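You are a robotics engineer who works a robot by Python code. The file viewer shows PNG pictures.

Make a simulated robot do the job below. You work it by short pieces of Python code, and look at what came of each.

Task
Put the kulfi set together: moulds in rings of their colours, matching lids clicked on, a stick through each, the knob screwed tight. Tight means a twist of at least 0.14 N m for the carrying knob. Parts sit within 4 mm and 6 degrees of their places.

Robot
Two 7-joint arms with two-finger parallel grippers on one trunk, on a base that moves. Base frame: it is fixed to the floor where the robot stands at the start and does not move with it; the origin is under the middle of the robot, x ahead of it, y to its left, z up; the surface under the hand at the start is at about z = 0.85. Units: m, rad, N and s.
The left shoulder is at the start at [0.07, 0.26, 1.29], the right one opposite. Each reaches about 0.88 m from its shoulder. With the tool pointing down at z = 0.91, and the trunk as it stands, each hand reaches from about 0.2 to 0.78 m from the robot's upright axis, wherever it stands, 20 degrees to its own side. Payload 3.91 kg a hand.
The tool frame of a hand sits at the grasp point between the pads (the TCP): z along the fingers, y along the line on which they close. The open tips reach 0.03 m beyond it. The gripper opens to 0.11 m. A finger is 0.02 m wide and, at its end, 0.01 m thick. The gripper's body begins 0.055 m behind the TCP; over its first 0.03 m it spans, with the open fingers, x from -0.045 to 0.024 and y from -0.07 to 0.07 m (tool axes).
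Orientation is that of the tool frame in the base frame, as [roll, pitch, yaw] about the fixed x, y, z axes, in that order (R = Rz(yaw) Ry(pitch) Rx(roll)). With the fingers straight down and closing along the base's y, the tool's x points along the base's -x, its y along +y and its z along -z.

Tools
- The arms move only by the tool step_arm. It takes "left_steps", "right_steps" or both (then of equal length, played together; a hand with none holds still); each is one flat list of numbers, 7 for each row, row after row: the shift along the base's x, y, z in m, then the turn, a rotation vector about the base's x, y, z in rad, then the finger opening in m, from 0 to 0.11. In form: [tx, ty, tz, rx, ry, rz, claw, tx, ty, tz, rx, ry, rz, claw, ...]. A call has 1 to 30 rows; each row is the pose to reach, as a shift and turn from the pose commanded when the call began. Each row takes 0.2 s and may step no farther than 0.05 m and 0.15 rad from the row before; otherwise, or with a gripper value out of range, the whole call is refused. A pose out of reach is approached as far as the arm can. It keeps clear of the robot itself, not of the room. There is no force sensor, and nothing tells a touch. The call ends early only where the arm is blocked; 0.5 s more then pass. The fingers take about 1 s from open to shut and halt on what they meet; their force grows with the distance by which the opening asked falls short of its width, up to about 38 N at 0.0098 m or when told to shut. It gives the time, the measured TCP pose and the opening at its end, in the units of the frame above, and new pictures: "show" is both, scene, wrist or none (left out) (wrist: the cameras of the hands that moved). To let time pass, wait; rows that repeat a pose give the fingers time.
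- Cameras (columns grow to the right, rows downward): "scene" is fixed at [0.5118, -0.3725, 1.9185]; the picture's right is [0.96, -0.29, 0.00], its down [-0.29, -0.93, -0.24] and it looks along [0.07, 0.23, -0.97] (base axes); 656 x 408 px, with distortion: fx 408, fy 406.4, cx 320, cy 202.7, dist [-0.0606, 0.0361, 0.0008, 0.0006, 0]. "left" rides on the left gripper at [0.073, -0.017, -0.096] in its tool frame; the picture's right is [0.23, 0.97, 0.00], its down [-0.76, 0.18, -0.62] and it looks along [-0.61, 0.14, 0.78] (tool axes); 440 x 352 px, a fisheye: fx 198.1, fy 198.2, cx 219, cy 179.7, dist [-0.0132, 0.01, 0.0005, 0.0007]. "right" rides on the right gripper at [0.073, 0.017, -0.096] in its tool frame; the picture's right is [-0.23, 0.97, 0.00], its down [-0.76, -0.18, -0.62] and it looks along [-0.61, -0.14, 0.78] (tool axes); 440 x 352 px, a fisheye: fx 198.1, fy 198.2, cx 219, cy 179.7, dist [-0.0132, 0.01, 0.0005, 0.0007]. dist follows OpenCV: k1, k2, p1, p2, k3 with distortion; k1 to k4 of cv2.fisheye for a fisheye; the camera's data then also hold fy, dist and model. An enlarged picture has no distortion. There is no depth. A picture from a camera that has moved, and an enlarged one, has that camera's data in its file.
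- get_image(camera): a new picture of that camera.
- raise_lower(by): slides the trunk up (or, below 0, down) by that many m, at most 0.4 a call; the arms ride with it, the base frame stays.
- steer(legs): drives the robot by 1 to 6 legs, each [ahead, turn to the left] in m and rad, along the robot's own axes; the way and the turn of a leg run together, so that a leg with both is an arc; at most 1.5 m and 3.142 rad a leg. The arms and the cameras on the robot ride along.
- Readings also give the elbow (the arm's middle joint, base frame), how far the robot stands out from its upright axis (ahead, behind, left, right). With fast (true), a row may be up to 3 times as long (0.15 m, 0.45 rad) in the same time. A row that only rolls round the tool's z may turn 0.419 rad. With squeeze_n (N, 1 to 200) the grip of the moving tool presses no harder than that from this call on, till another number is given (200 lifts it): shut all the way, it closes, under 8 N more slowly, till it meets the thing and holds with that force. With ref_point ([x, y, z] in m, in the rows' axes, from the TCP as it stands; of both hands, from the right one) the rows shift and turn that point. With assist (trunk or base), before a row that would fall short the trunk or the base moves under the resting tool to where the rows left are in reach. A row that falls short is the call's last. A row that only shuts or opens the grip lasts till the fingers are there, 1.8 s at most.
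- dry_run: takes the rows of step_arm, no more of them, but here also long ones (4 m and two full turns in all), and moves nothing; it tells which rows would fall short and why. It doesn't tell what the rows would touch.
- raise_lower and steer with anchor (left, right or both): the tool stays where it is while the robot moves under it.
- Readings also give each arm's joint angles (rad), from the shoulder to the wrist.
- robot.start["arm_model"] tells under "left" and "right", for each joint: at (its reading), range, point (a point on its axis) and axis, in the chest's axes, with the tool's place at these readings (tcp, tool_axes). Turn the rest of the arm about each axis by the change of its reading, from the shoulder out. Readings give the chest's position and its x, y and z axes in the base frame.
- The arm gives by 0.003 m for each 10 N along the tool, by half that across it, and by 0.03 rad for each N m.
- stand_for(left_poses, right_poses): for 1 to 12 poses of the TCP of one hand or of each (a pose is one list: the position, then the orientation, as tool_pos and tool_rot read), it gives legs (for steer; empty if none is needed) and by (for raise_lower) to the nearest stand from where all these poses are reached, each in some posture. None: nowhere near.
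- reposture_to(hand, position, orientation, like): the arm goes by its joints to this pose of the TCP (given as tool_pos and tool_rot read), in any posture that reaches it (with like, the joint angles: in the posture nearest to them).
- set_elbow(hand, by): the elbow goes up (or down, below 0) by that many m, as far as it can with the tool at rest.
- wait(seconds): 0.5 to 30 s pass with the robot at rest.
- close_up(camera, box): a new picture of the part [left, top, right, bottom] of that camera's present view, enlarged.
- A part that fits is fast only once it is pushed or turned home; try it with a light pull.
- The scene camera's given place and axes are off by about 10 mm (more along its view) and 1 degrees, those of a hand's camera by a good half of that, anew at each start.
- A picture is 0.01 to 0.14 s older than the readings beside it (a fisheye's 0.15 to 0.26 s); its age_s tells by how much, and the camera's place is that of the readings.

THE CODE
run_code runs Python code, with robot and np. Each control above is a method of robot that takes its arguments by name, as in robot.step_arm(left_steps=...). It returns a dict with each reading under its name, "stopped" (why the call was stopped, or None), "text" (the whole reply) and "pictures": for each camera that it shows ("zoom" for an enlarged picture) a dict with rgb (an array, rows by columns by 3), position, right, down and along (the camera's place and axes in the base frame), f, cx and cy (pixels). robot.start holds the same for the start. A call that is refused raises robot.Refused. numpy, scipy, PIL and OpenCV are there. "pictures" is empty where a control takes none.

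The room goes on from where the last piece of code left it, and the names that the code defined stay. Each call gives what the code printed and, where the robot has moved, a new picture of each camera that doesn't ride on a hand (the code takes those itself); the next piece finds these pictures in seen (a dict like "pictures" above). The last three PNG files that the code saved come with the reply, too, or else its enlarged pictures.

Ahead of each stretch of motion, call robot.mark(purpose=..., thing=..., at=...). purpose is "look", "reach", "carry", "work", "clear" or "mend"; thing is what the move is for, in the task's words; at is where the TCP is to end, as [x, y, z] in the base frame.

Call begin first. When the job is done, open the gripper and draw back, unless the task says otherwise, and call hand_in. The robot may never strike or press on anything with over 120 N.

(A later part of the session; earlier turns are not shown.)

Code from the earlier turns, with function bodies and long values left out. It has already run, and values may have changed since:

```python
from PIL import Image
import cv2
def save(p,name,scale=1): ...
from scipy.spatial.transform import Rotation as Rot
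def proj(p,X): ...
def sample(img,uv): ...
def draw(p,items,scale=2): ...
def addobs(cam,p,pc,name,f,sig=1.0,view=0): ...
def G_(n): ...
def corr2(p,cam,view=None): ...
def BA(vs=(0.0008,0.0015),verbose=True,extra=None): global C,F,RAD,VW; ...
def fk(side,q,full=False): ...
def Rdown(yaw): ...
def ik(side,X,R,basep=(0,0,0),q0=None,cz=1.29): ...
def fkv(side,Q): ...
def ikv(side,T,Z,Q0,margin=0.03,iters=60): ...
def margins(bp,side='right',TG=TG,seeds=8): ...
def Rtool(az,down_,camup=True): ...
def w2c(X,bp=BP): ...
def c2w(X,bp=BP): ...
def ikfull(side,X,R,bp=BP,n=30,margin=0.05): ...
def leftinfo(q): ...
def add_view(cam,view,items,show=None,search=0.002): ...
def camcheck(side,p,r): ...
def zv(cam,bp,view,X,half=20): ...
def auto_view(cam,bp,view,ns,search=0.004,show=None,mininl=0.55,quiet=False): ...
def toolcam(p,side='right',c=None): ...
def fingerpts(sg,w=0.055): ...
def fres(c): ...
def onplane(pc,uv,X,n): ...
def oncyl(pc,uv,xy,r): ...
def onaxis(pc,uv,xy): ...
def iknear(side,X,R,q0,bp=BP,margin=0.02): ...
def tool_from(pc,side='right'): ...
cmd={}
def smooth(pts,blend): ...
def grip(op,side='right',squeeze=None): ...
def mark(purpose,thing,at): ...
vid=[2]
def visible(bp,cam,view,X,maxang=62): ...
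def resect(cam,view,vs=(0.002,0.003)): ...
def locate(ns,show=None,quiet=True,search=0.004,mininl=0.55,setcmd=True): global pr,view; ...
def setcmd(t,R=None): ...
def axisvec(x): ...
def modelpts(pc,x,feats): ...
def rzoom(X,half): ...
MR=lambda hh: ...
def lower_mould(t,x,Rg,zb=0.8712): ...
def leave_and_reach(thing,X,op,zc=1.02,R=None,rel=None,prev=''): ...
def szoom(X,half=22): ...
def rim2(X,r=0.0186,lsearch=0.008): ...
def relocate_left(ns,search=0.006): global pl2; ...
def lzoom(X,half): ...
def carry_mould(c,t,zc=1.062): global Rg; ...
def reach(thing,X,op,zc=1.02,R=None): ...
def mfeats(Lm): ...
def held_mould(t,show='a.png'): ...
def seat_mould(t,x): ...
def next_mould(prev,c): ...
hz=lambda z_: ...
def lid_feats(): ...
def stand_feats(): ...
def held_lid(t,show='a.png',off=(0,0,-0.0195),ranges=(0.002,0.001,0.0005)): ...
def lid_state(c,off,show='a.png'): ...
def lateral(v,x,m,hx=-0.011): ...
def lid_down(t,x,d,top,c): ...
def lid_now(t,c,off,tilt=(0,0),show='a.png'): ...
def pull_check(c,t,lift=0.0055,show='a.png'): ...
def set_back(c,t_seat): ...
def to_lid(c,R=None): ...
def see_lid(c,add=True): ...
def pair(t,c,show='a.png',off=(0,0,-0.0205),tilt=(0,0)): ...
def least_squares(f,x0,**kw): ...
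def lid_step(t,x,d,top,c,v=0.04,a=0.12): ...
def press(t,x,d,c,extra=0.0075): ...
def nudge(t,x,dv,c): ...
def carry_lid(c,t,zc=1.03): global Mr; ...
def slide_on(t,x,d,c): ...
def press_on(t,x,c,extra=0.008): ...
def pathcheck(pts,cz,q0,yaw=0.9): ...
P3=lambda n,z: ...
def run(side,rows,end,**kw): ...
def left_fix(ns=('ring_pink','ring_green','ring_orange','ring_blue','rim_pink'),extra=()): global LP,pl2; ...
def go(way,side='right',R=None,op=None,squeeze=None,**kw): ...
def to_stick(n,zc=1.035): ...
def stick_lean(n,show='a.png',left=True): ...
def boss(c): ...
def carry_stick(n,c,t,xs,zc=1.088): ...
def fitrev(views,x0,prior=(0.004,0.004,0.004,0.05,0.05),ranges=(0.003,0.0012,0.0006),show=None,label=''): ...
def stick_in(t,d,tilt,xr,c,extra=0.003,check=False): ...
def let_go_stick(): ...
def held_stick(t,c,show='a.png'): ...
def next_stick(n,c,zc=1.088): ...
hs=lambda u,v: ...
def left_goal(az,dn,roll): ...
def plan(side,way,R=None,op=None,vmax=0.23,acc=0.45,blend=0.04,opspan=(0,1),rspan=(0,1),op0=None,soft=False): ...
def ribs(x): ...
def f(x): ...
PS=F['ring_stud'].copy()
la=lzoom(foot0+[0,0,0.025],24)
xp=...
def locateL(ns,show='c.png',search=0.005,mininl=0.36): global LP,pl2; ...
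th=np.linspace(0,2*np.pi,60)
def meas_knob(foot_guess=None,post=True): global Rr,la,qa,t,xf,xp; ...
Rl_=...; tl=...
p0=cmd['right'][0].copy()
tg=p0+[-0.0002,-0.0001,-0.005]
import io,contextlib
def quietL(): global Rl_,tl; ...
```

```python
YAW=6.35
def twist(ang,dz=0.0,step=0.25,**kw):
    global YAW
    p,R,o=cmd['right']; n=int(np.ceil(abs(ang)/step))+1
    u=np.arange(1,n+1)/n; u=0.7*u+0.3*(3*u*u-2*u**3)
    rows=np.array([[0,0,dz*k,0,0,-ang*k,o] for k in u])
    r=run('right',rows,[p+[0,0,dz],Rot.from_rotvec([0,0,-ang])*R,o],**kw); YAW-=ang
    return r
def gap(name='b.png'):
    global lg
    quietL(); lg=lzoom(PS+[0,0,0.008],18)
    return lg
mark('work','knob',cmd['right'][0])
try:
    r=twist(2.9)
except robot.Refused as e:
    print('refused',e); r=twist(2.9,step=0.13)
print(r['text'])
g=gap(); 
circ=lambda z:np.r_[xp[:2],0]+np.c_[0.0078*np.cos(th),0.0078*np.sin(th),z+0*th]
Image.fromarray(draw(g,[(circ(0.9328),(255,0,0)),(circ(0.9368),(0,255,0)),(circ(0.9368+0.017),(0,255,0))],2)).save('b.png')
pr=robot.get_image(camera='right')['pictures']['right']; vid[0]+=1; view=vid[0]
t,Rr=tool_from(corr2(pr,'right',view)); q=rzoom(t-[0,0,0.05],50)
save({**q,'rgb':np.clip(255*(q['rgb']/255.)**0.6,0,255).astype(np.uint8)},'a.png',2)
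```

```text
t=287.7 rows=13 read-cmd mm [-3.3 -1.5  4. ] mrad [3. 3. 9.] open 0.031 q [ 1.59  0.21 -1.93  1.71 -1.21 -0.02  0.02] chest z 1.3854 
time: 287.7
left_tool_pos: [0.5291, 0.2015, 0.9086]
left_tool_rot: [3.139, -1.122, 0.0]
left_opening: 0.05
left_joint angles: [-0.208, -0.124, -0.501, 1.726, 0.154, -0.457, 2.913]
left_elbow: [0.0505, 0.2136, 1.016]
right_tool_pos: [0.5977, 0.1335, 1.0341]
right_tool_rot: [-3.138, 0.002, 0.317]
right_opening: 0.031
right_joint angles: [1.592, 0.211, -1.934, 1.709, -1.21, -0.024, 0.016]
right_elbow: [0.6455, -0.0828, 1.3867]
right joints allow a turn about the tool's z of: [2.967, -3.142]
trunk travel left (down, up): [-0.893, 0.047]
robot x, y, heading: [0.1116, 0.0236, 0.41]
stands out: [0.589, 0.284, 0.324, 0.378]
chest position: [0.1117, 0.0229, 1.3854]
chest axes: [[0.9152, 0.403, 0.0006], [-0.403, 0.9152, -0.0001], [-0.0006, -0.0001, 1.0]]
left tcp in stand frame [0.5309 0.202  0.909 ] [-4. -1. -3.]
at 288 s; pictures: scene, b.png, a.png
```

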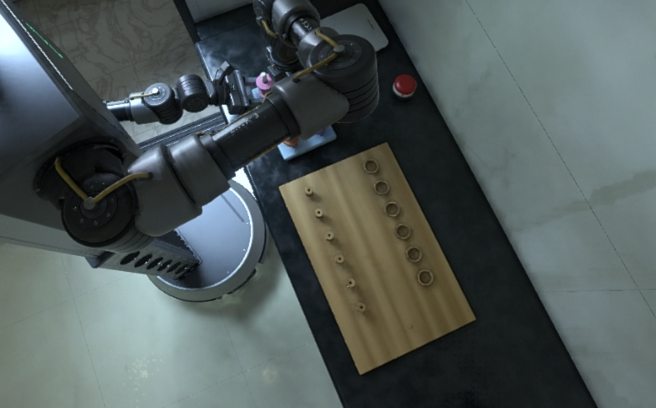

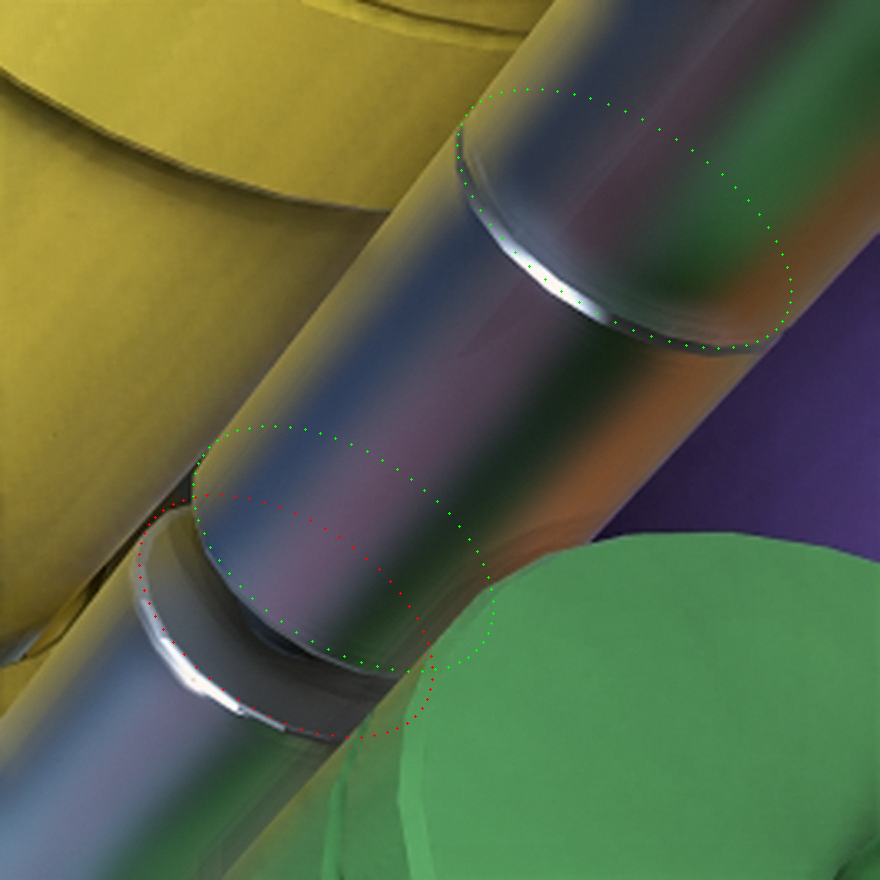

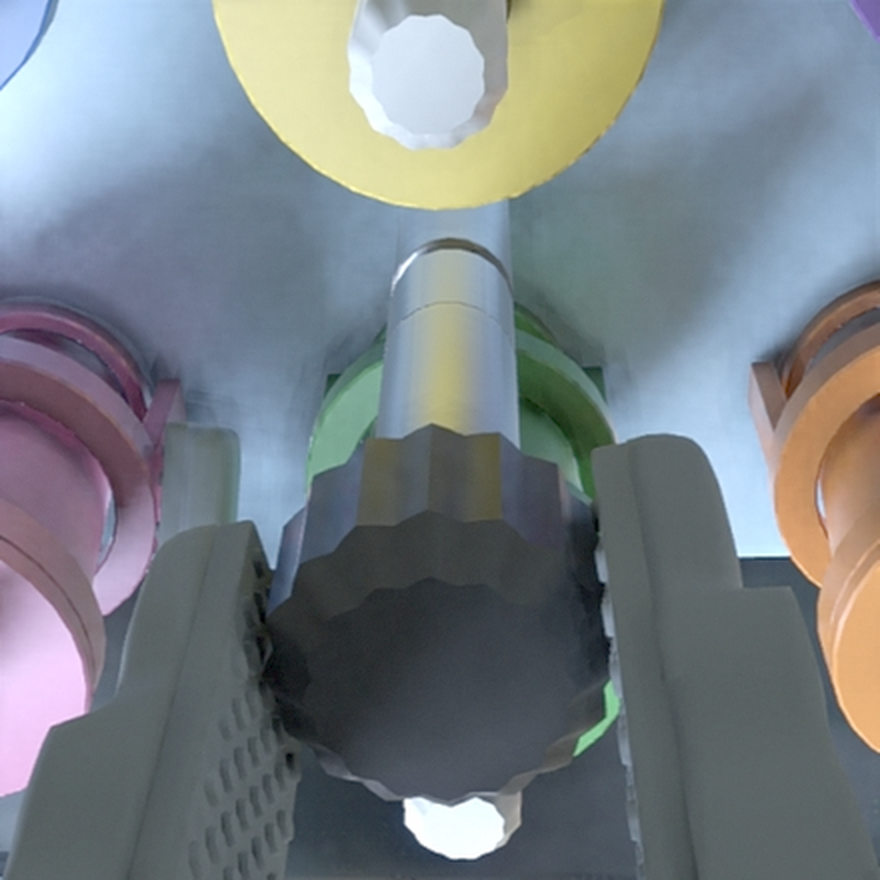

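```python
def zedge(pc,z0,rng=0.0012,ang=(-1.1,0.5),r=0.0078):
    """brightness profile along the axis, averaged over the near arc"""
    u=(pc['position']-xp[:3])[:2]; u/=np.linalg.norm(u); w=np.array([-u[1],u[0]])
    a=np.linspace(*ang,40); zs=np.arange(z0-rng,z0+rng,0.00002)
    img=cv2.GaussianBlur(pc['rgb'].astype(np.float32),(0,0),0.7)
    xy=xp[:2]+r*(np.outer(np.cos(a),u)+np.outer(np.sin(a),w))
    return zs,np.array([sample(img,proj(pc,np.c_[xy,np.full(len(a),z)])).mean() for z in zs])
def gapm(pc,guess=0.004):
    zs,b=zedge(pc,0.9325); zp=zs[b.argmax()]
    zs,b=zedge(pc,0.9328+0.017+guess,rng=0.003); zk=zs[b.argmax()]
    print('post rim z %.5f seam z %.5f gap mm %.2f'%(zp,zk,(zk-zp-0.017)*1000)); return zk-zp-0.017
gapm(la); gapm(lg)
```

```text
post rim z 0.93252 seam z 0.95428 gap mm 4.76
post rim z 0.93252 seam z 0.95372 gap mm 4.20
at 288 s; pictures: none, as the robot has not moved
```

```python
mark('work','knob',cmd['right'][0]+[0,0,0.001])
r=twist(2.85,dz=0.001,step=0.28)
print(r['text'])
g=gap(); gapm(g,0.0035)
def headpic(name='a.png'):
    global pr,view,t,Rr,q
    pr=robot.get_image(camera='right')['pictures']['right']; vid[0]+=1; view=vid[0]
    t,Rr=tool_from(corr2(pr,'right',view)); q=rzoom(t+Rr.apply([0,0,0.05]),50)
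    save({**q,'rgb':np.clip(255*(q['rgb']/255.)**0.6,0,255).astype(np.uint8)},name,2)
headpic(); save(g,'b.png',2)
```

```text
t=290.5 rows=12 read-cmd mm [-3.  -1.3  2.5] mrad [0. 0. 7.] open 0.031 q [ 1.54  0.22 -1.86  1.7  -1.28 -0.06  2.84] chest z 1.3857 
time: 290.5
left_tool_pos: [0.529, 0.2015, 0.9087]
left_tool_rot: [3.139, -1.122, -0.003]
left_opening: 0.05
left_joint angles: [-0.208, -0.122, -0.501, 1.726, 0.154, -0.457, 2.913]
left_elbow: [0.0505, 0.2141, 1.0136]
right_tool_pos: [0.598, 0.1337, 1.0336]
right_tool_rot: [3.141, 0.0, -2.535]
right_opening: 0.031
right_joint angles: [1.545, 0.223, -1.857, 1.695, -1.283, -0.061, 2.845]
right_elbow: [0.6464, -0.0877, 1.3662]
right joints allow a turn about the tool's z of: [0.175, -6.109]
trunk travel left (down, up): [-0.893, 0.047]
robot x, y, heading: [0.1116, 0.0236, 0.41]
stands out: [0.543, 0.284, 0.324, 0.38]
chest position: [0.1118, 0.023, 1.3857]
chest axes: [[0.9152, 0.403, 0.0005], [-0.403, 0.9152, -0.0001], [-0.0005, -0.0001, 1.0]]
left tcp in stand frame [0.5309 0.202  0.909 ] [-5. -2. -4.]
post rim z 0.93262 seam z 0.95334 gap mm 3.72
at 291 s; pictures: scene, a.png, b.png
```

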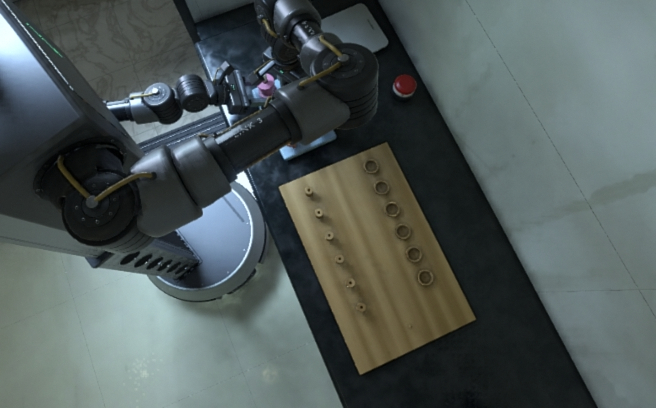

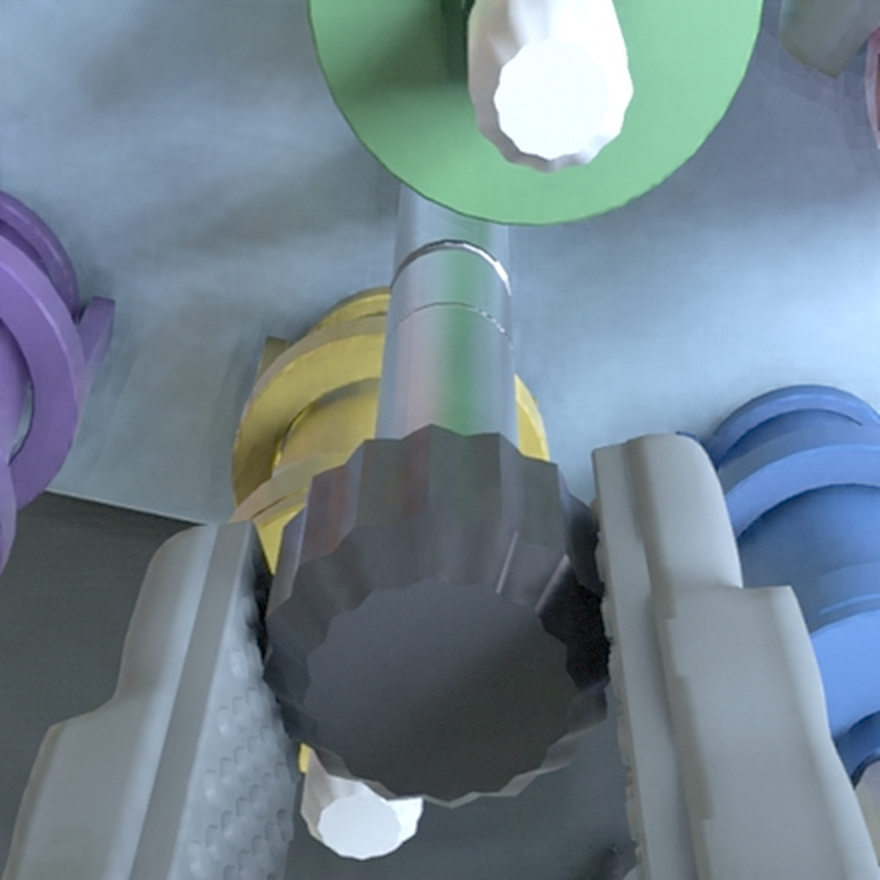

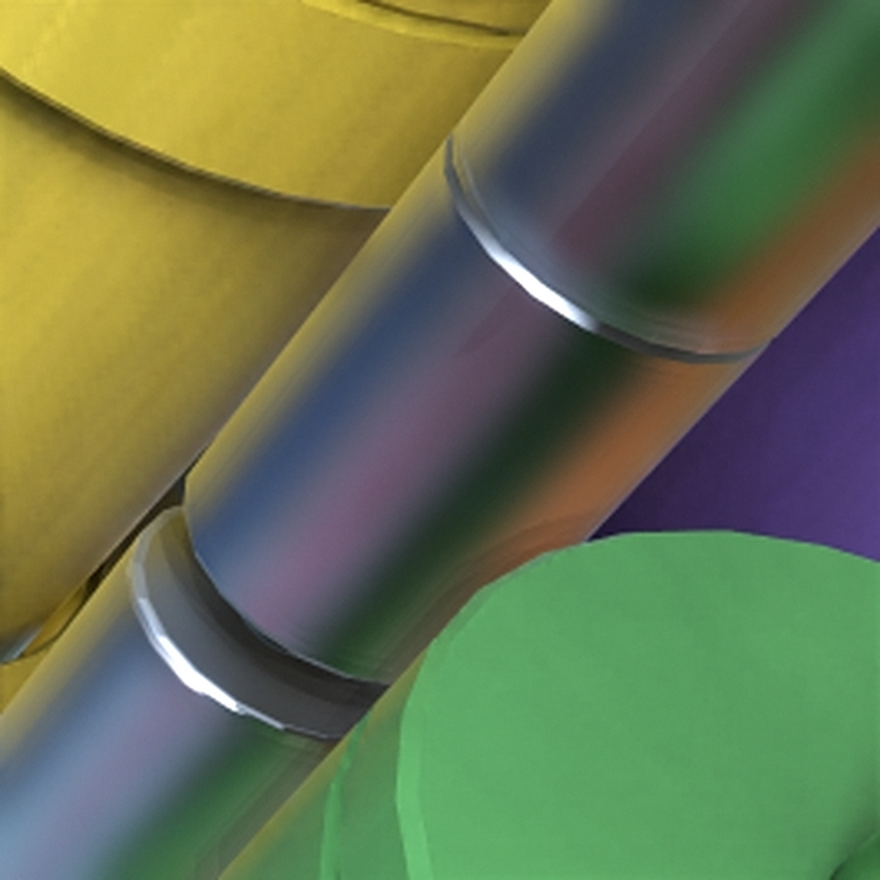

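```python
def rewind(ang,op=0.042,step=0.385):
    global YAW
    p,R,o=cmd['right']; n=int(np.ceil(ang/step))+1
    u=np.arange(1,n+1)/n; u=0.8*u+0.2*(3*u*u-2*u**3)
    rows=np.array([[0,0,0,0,0,0,op]]+[[0,0,0,0,0,ang*k,op] for k in u])
    r=run('right',rows,[p,Rot.from_rotvec([0,0,ang])*R,op]); YAW+=ang
    return r
mark('work','knob',cmd['right'][0])
r=rewind(5.75)
print(r['text'])
g=gap(); gapm(g,0.0033); headpic(); save(g,'b.png',2)
```

```text
t=294.6 rows=17 read-cmd mm [-1.4 -1.1 -1.3] mrad [ 4. -2.  8.] open 0.0416 q [ 1.8   0.09 -2.3   1.76 -0.83  0.1  -2.75] chest z 1.3833 
time: 294.6
left_tool_pos: [0.5291, 0.2015, 0.9086]
left_tool_rot: [3.139, -1.122, -0.003]
left_opening: 0.05
left_joint angles: [-0.209, -0.122, -0.503, 1.738, 0.155, -0.466, 2.909]
left_elbow: [0.0502, 0.2159, 1.0124]
right_tool_pos: [0.5996, 0.1339, 1.0298]
right_tool_rot: [3.138, 0.002, -3.067]
right_opening: 0.0416
right_joint angles: [1.801, 0.089, -2.304, 1.759, -0.831, 0.101, -2.751]
right_elbow: [0.6247, -0.0472, 1.4488]
right joints allow a turn about the tool's z of: [5.934, -0.349]
trunk travel left (down, up): [-0.893, 0.047]
robot x, y, heading: [0.1116, 0.0236, 0.41]
stands out: [0.538, 0.284, 0.324, 0.341]
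chest position: [0.1122, 0.0248, 1.3833]
chest axes: [[0.9152, 0.4029, -0.0001], [-0.4029, 0.9152, 0.0], [0.0001, 0.0001, 1.0]]
left tcp in stand frame [0.5309 0.202  0.909 ] [-4. -1. -4.]
post rim z 0.93260 seam z 0.95334 gap mm 3.74
at 295 s; pictures: scene, a.png, b.png
```

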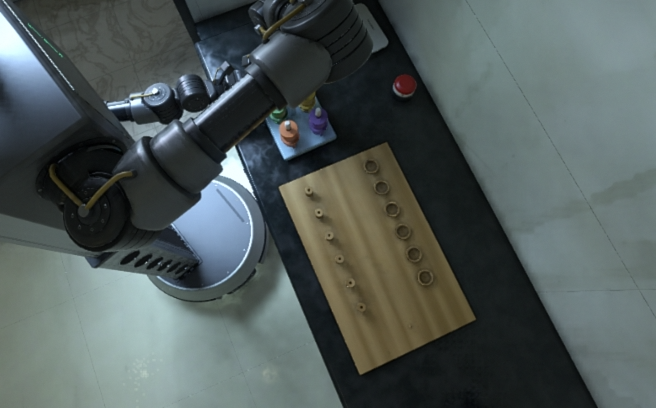

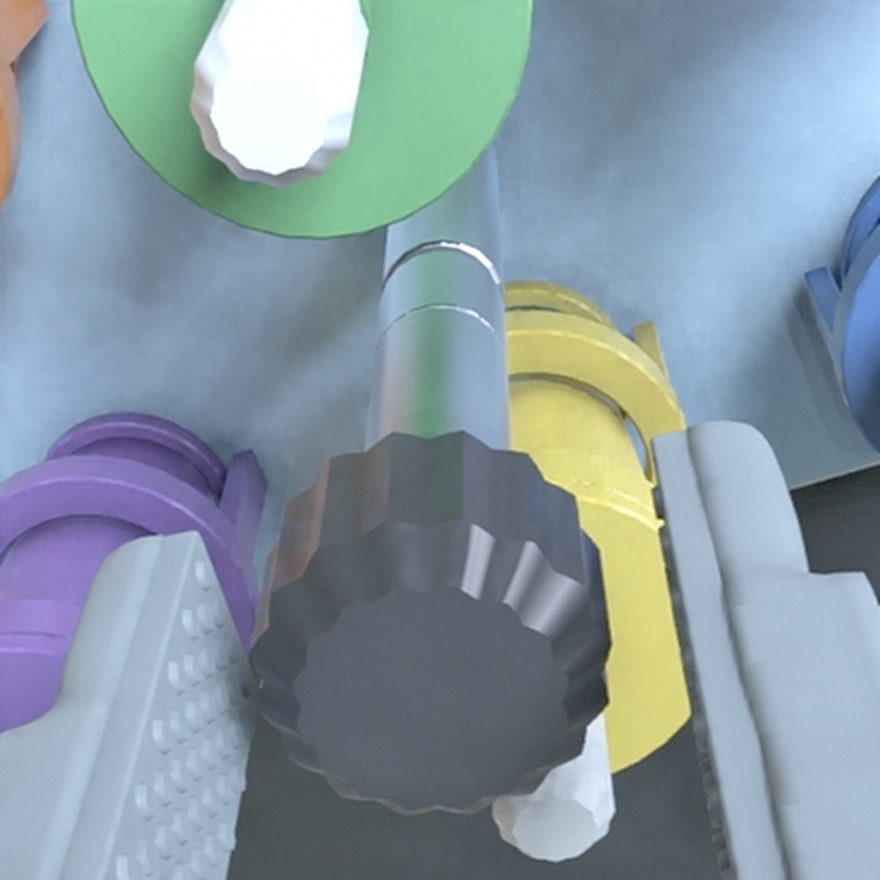

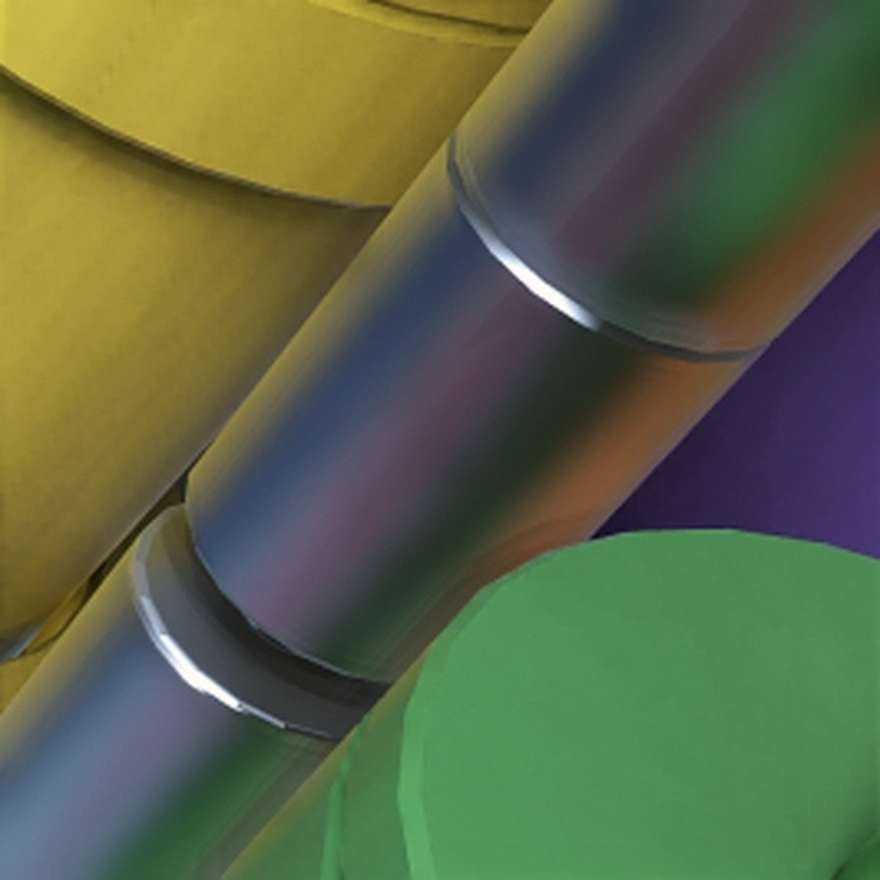

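```python
mark('work','knob',cmd['right'][0])
r=grip(0.0,squeeze=15)
headpic('c.png')
r=twist(5.75,dz=-0.0005,step=0.29)
print(r['left_tool_pos'],r['left_tool_rot'])
g=gap(); gapm(g,0.0025); headpic(); save(g,'b.png',2)
```

```text
t=295.8 rows=1 read-cmd mm [-1.9 -2.1 -0.9] mrad [ 4. -3.  1.] open 0.0309 q [ 1.8   0.09 -2.3   1.76 -0.83  0.1  -2.74] chest z 1.3833 
t=300.6 rows=21 read-cmd mm [-1.1 -1.4 -1.9] mrad [ 4. -2. -0.] open 0.0306 q [ 1.53  0.22 -1.85  1.69 -1.29 -0.08  2.84] chest z 1.3866 
[0.5294, 0.2012, 0.9086] [3.137, -1.122, -0.002]
left tcp in stand frame [0.531  0.2021 0.909 ] [-5. -2. -8.]
post rim z 0.93260 seam z 0.95242 gap mm 2.82
at 301 s; pictures: scene, c.png, a.png, b.png
```

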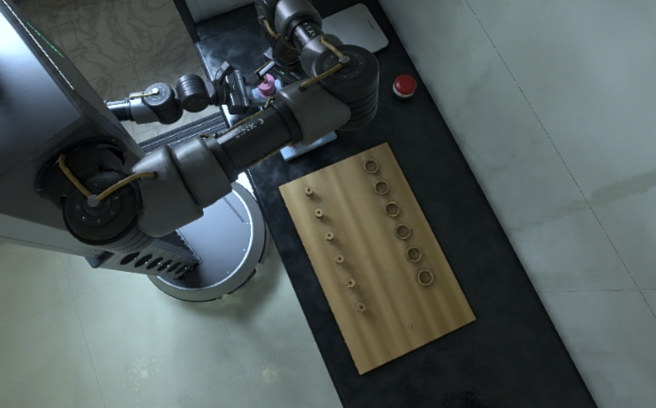

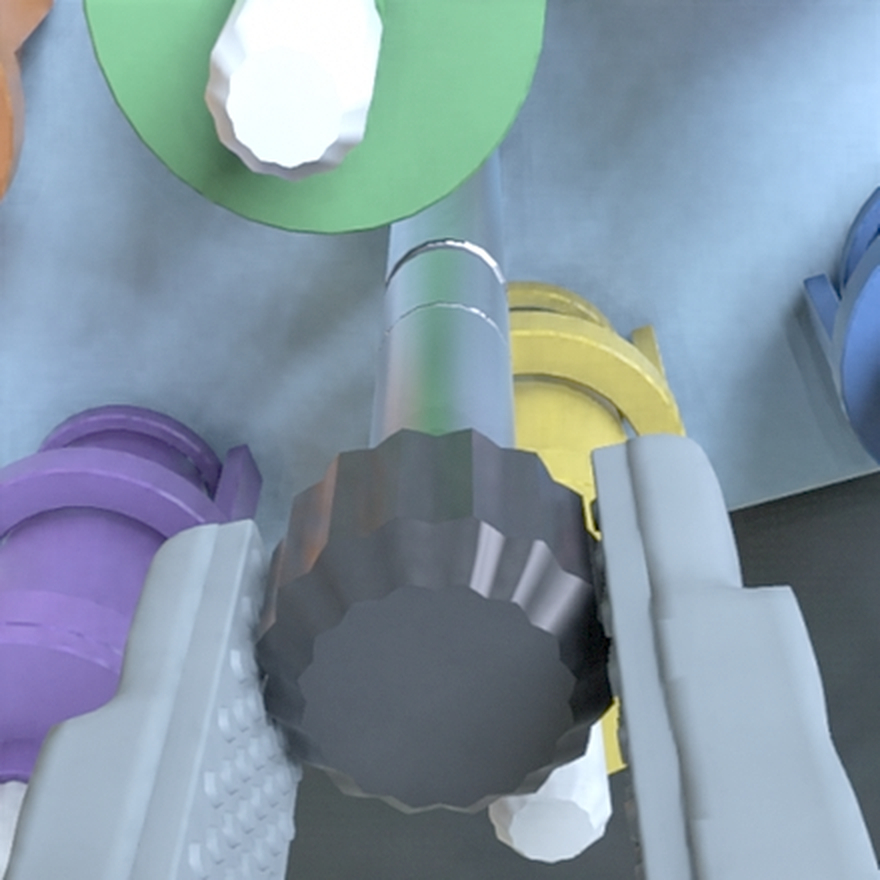

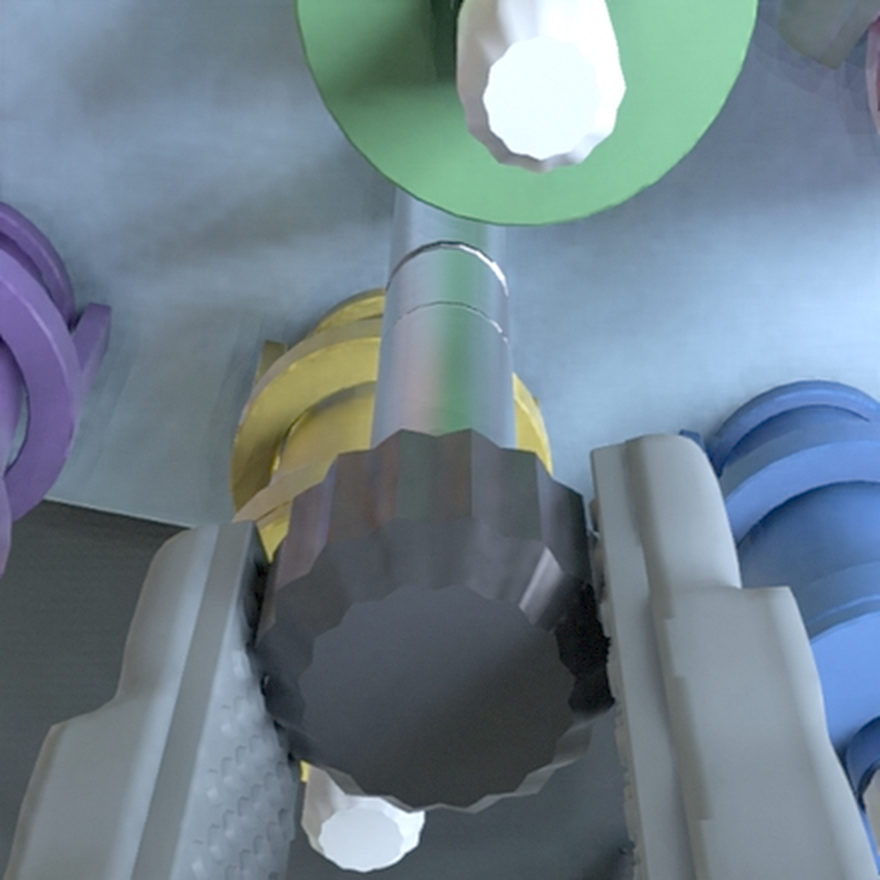

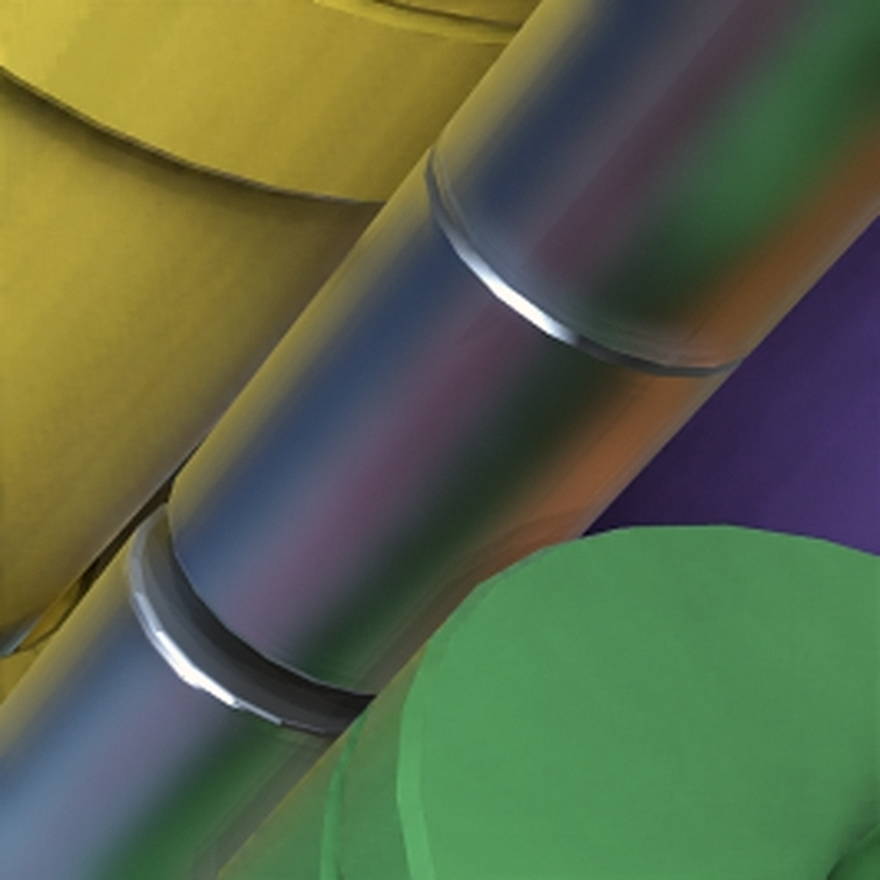

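```python
mark('work','knob',cmd['right'][0]-[0,0,0.0009])
r=rewind(5.75)
r=grip(0.0,squeeze=15)
headpic('c.png')
r=twist(5.75,dz=-0.0009,step=0.29)
print(r['left_tool_pos'],r['left_tool_rot'])
g=gap(); gapm(g,0.0015); headpic(); save(g,'b.png',2)
```

```text
t=304.7 rows=17 read-cmd mm [-1.5 -1.9 -1.4] mrad [ 4. -1.  1.] open 0.042 q [ 1.79  0.09 -2.29  1.76 -0.84  0.1  -2.75] chest z 1.3828 
t=305.9 rows=1 read-cmd mm [-1.2 -1.9 -1.6] mrad [ 4. -1.  1.] open 0.031 q [ 1.79  0.09 -2.29  1.76 -0.84  0.1  -2.75] chest z 1.3828 
t=311.0 rows=21 read-cmd mm [-0.5 -2.2 -2. ] mrad [ 2. -1.  3.] open 0.031 q [ 1.55  0.22 -1.87  1.7  -1.27 -0.06  2.85] chest z 1.3849 
[0.5293, 0.2011, 0.9085] [3.139, -1.123, -0.003]
left tcp in stand frame [0.531  0.2022 0.9089] [ -4.  -1. -12.]
post rim z 0.93256 seam z 0.95150 gap mm 1.94
at 311 s; pictures: scene, c.png, a.png, b.png
```

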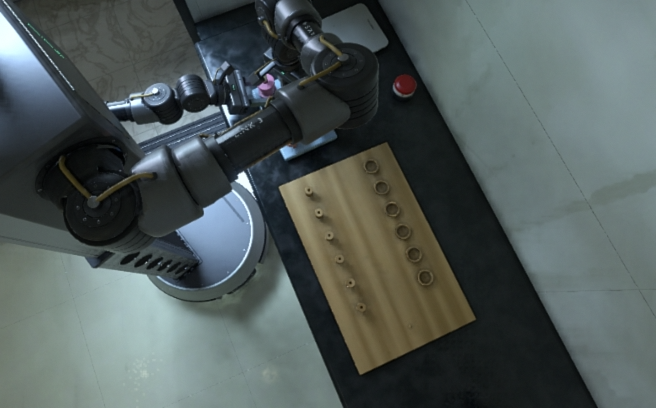

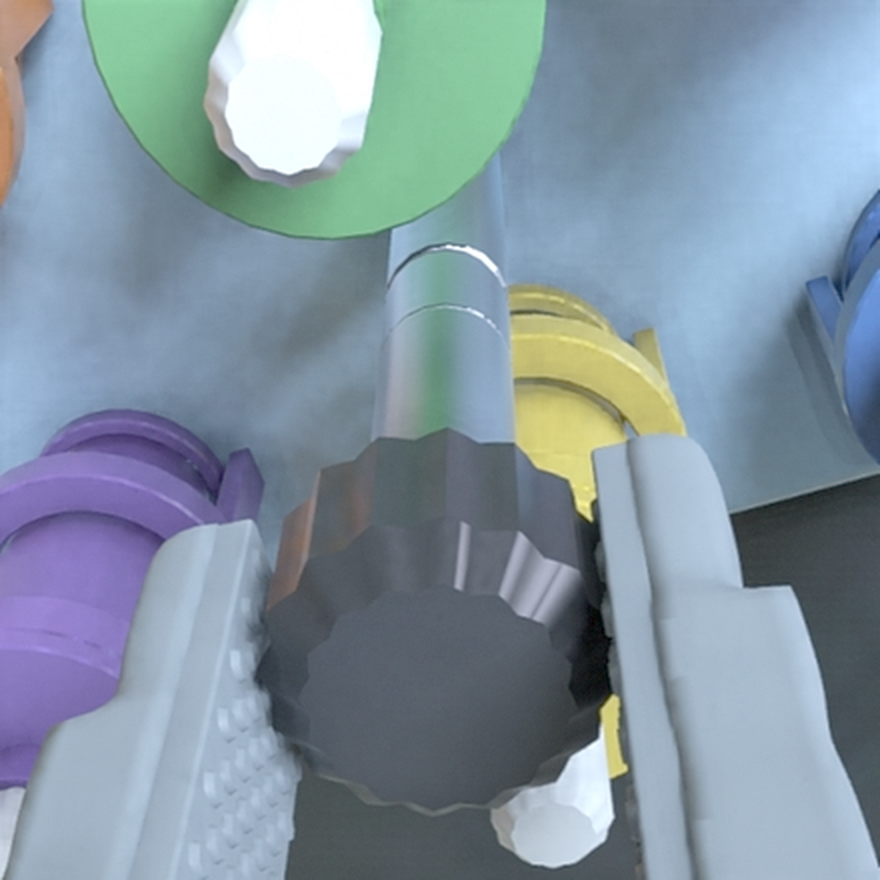

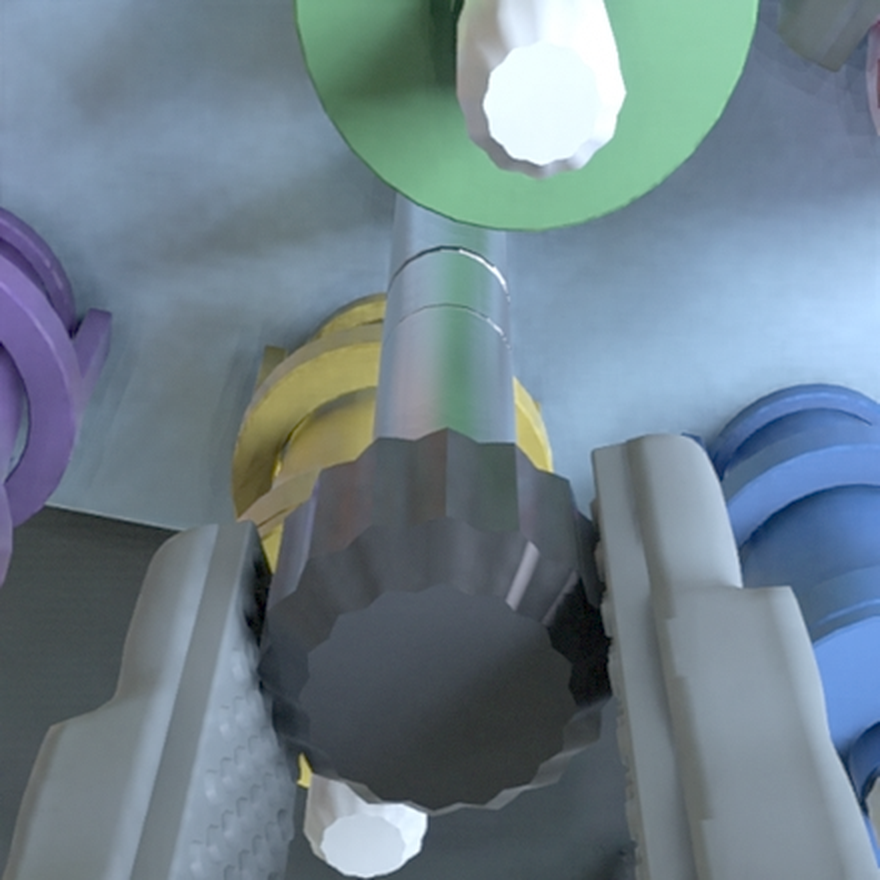

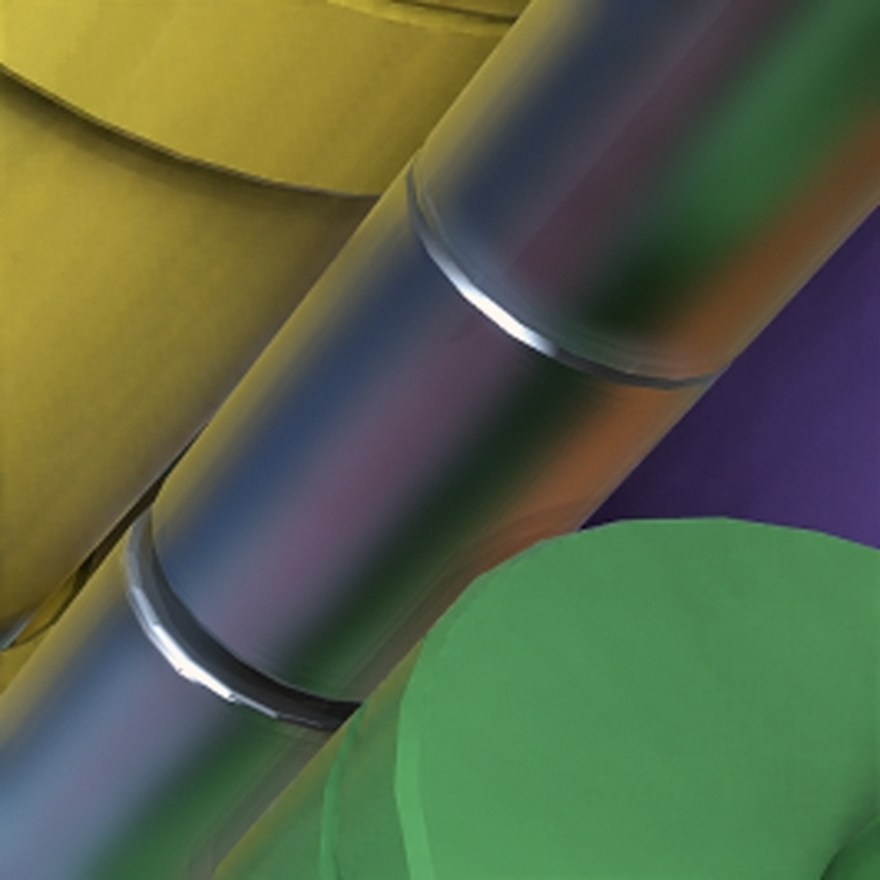

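```python
mark('work','knob',cmd['right'][0]-[0,0,0.0009])
r=rewind(5.75)
r=grip(0.0,squeeze=15)
headpic('c.png')
r=twist(5.75,dz=-0.0009,step=0.29)
print(r['left_tool_pos'],r['left_tool_rot'])
g=gap(); gapm(g,0.0008); headpic(); save(g,'b.png',2)
```

```text
t=316.1 rows=17 read-cmd mm [-0.4 -2.  -1.9] mrad [4. 0. 5.] open 0.0418 q [ 1.79  0.1  -2.28  1.76 -0.86  0.1  -2.76] chest z 1.3807 
t=317.1 rows=1 read-cmd mm [ 0.  -1.9 -0.5] mrad [4. 0. 5.] open 0.031 q [ 1.79  0.1  -2.28  1.76 -0.86  0.1  -2.76] chest z 1.3807 
t=321.7 rows=21 read-cmd mm [-1.7 -0.8 -0.2] mrad [ 3. -0.  2.] open 0.031 q [ 1.55  0.22 -1.87  1.7  -1.27 -0.06  2.85] chest z 1.3829 
[0.5293, 0.2011, 0.9086] [3.141, -1.12, -0.005]
left tcp in stand frame [0.5309 0.2022 0.9091] [ -3.  -1. -11.]
post rim z 0.93252 seam z 0.95058 gap mm 1.06
at 322 s; pictures: scene, c.png, a.png, b.png
```

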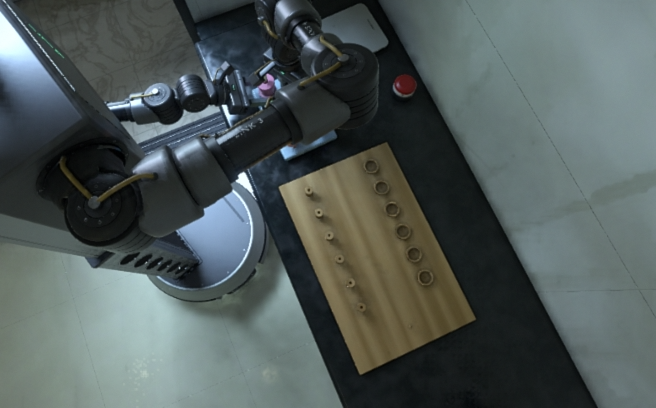

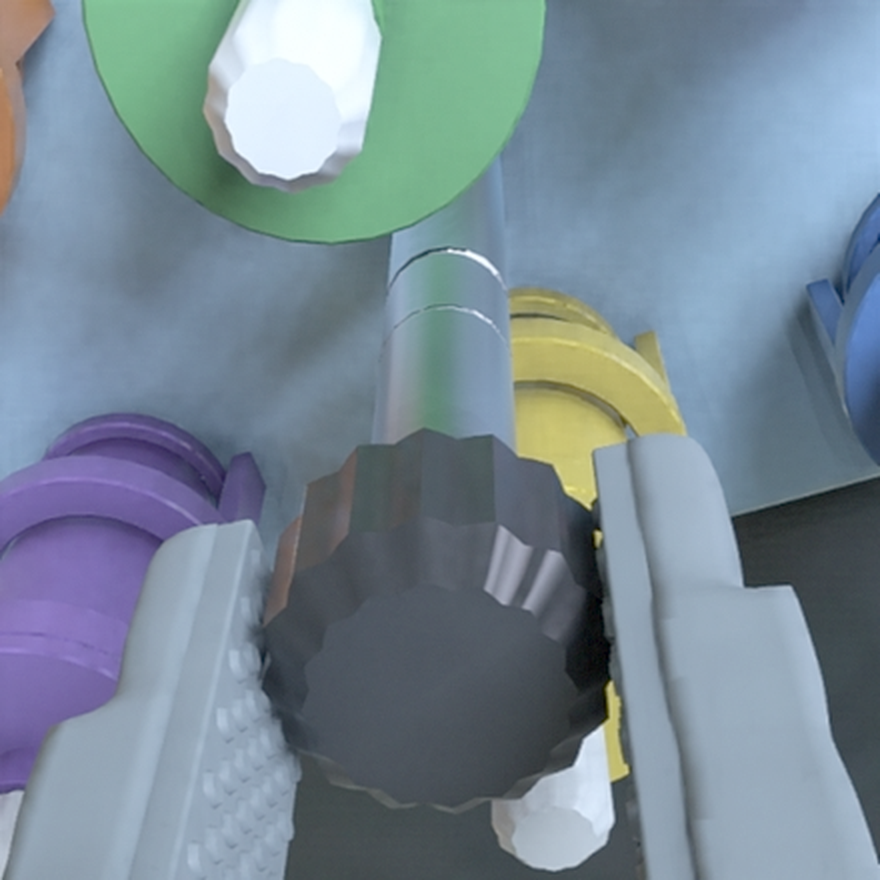

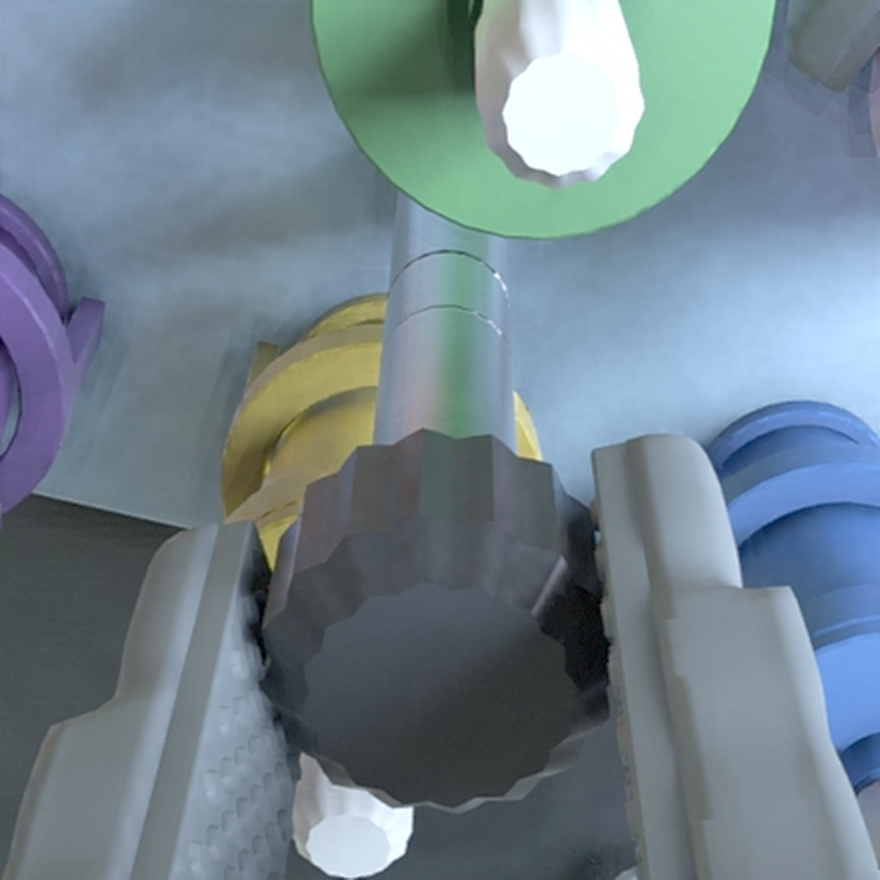

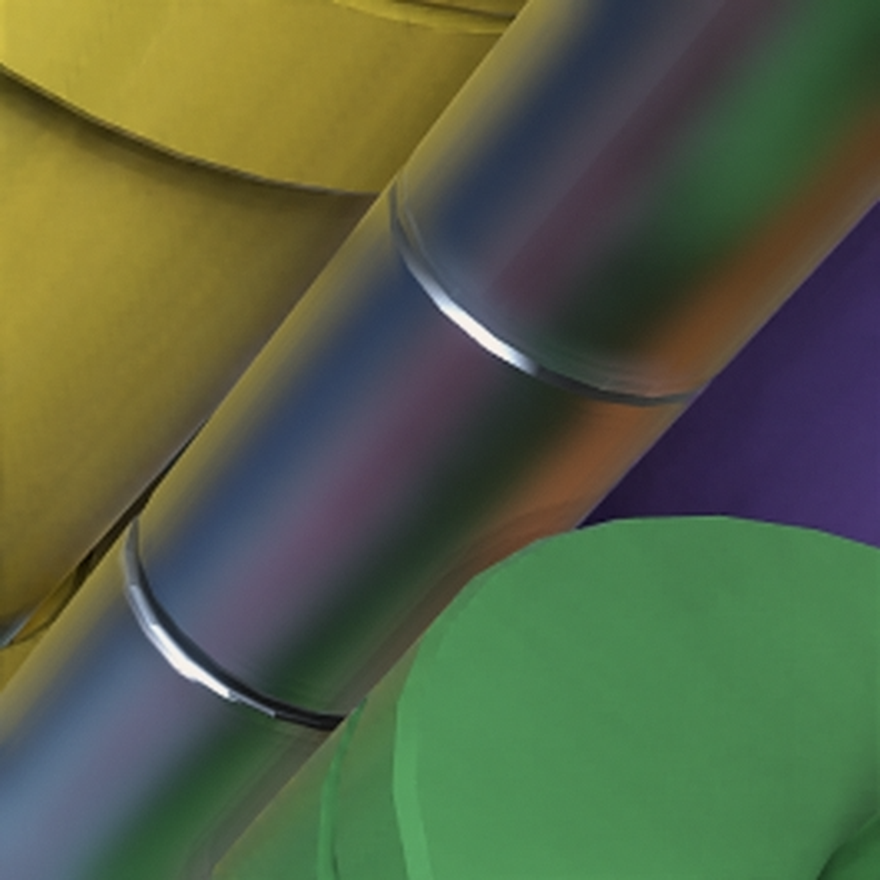

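```python
mark('work','knob',cmd['right'][0]-[0,0,0.0003])
r=rewind(5.75)
r=grip(0.0,squeeze=15)
headpic('c.png'); q5=q
r=twist(2.5,dz=-0.0003,step=0.25)
print(r['left_tool_pos'],r['left_tool_rot'])
g=gap(); gapm(g,0.0005); headpic(); save(g,'b.png',2)
```

```text
t=325.8 rows=17 read-cmd mm [-2.5 -2.1  0.2] mrad [-5.  2.  8.] open 0.0418 q [ 1.79  0.09 -2.29  1.75 -0.85  0.1  -2.75] chest z 1.3827 
t=327.0 rows=1 read-cmd mm [-2.2 -2.1 -1. ] mrad [-3. -0.  8.] open 0.0307 q [ 1.79  0.09 -2.29  1.75 -0.85  0.1  -2.75] chest z 1.3827 
t=330.0 rows=11 read-cmd mm [ 0.1 -0.8 -0. ] mrad [-1.  2.  7.] open 0.0307 q [ 1.59  0.2  -1.94  1.7  -1.2  -0.02 -0.38] chest z 1.3828 
[0.5292, 0.2011, 0.9087] [-3.141, -1.122, -0.008]
left tcp in stand frame [0.5307 0.2022 0.9092] [ -2.  -0. -14.]
post rim z 0.93238 seam z 0.95018 gap mm 0.80
at 330 s; pictures: scene, c.png, a.png, b.png
```

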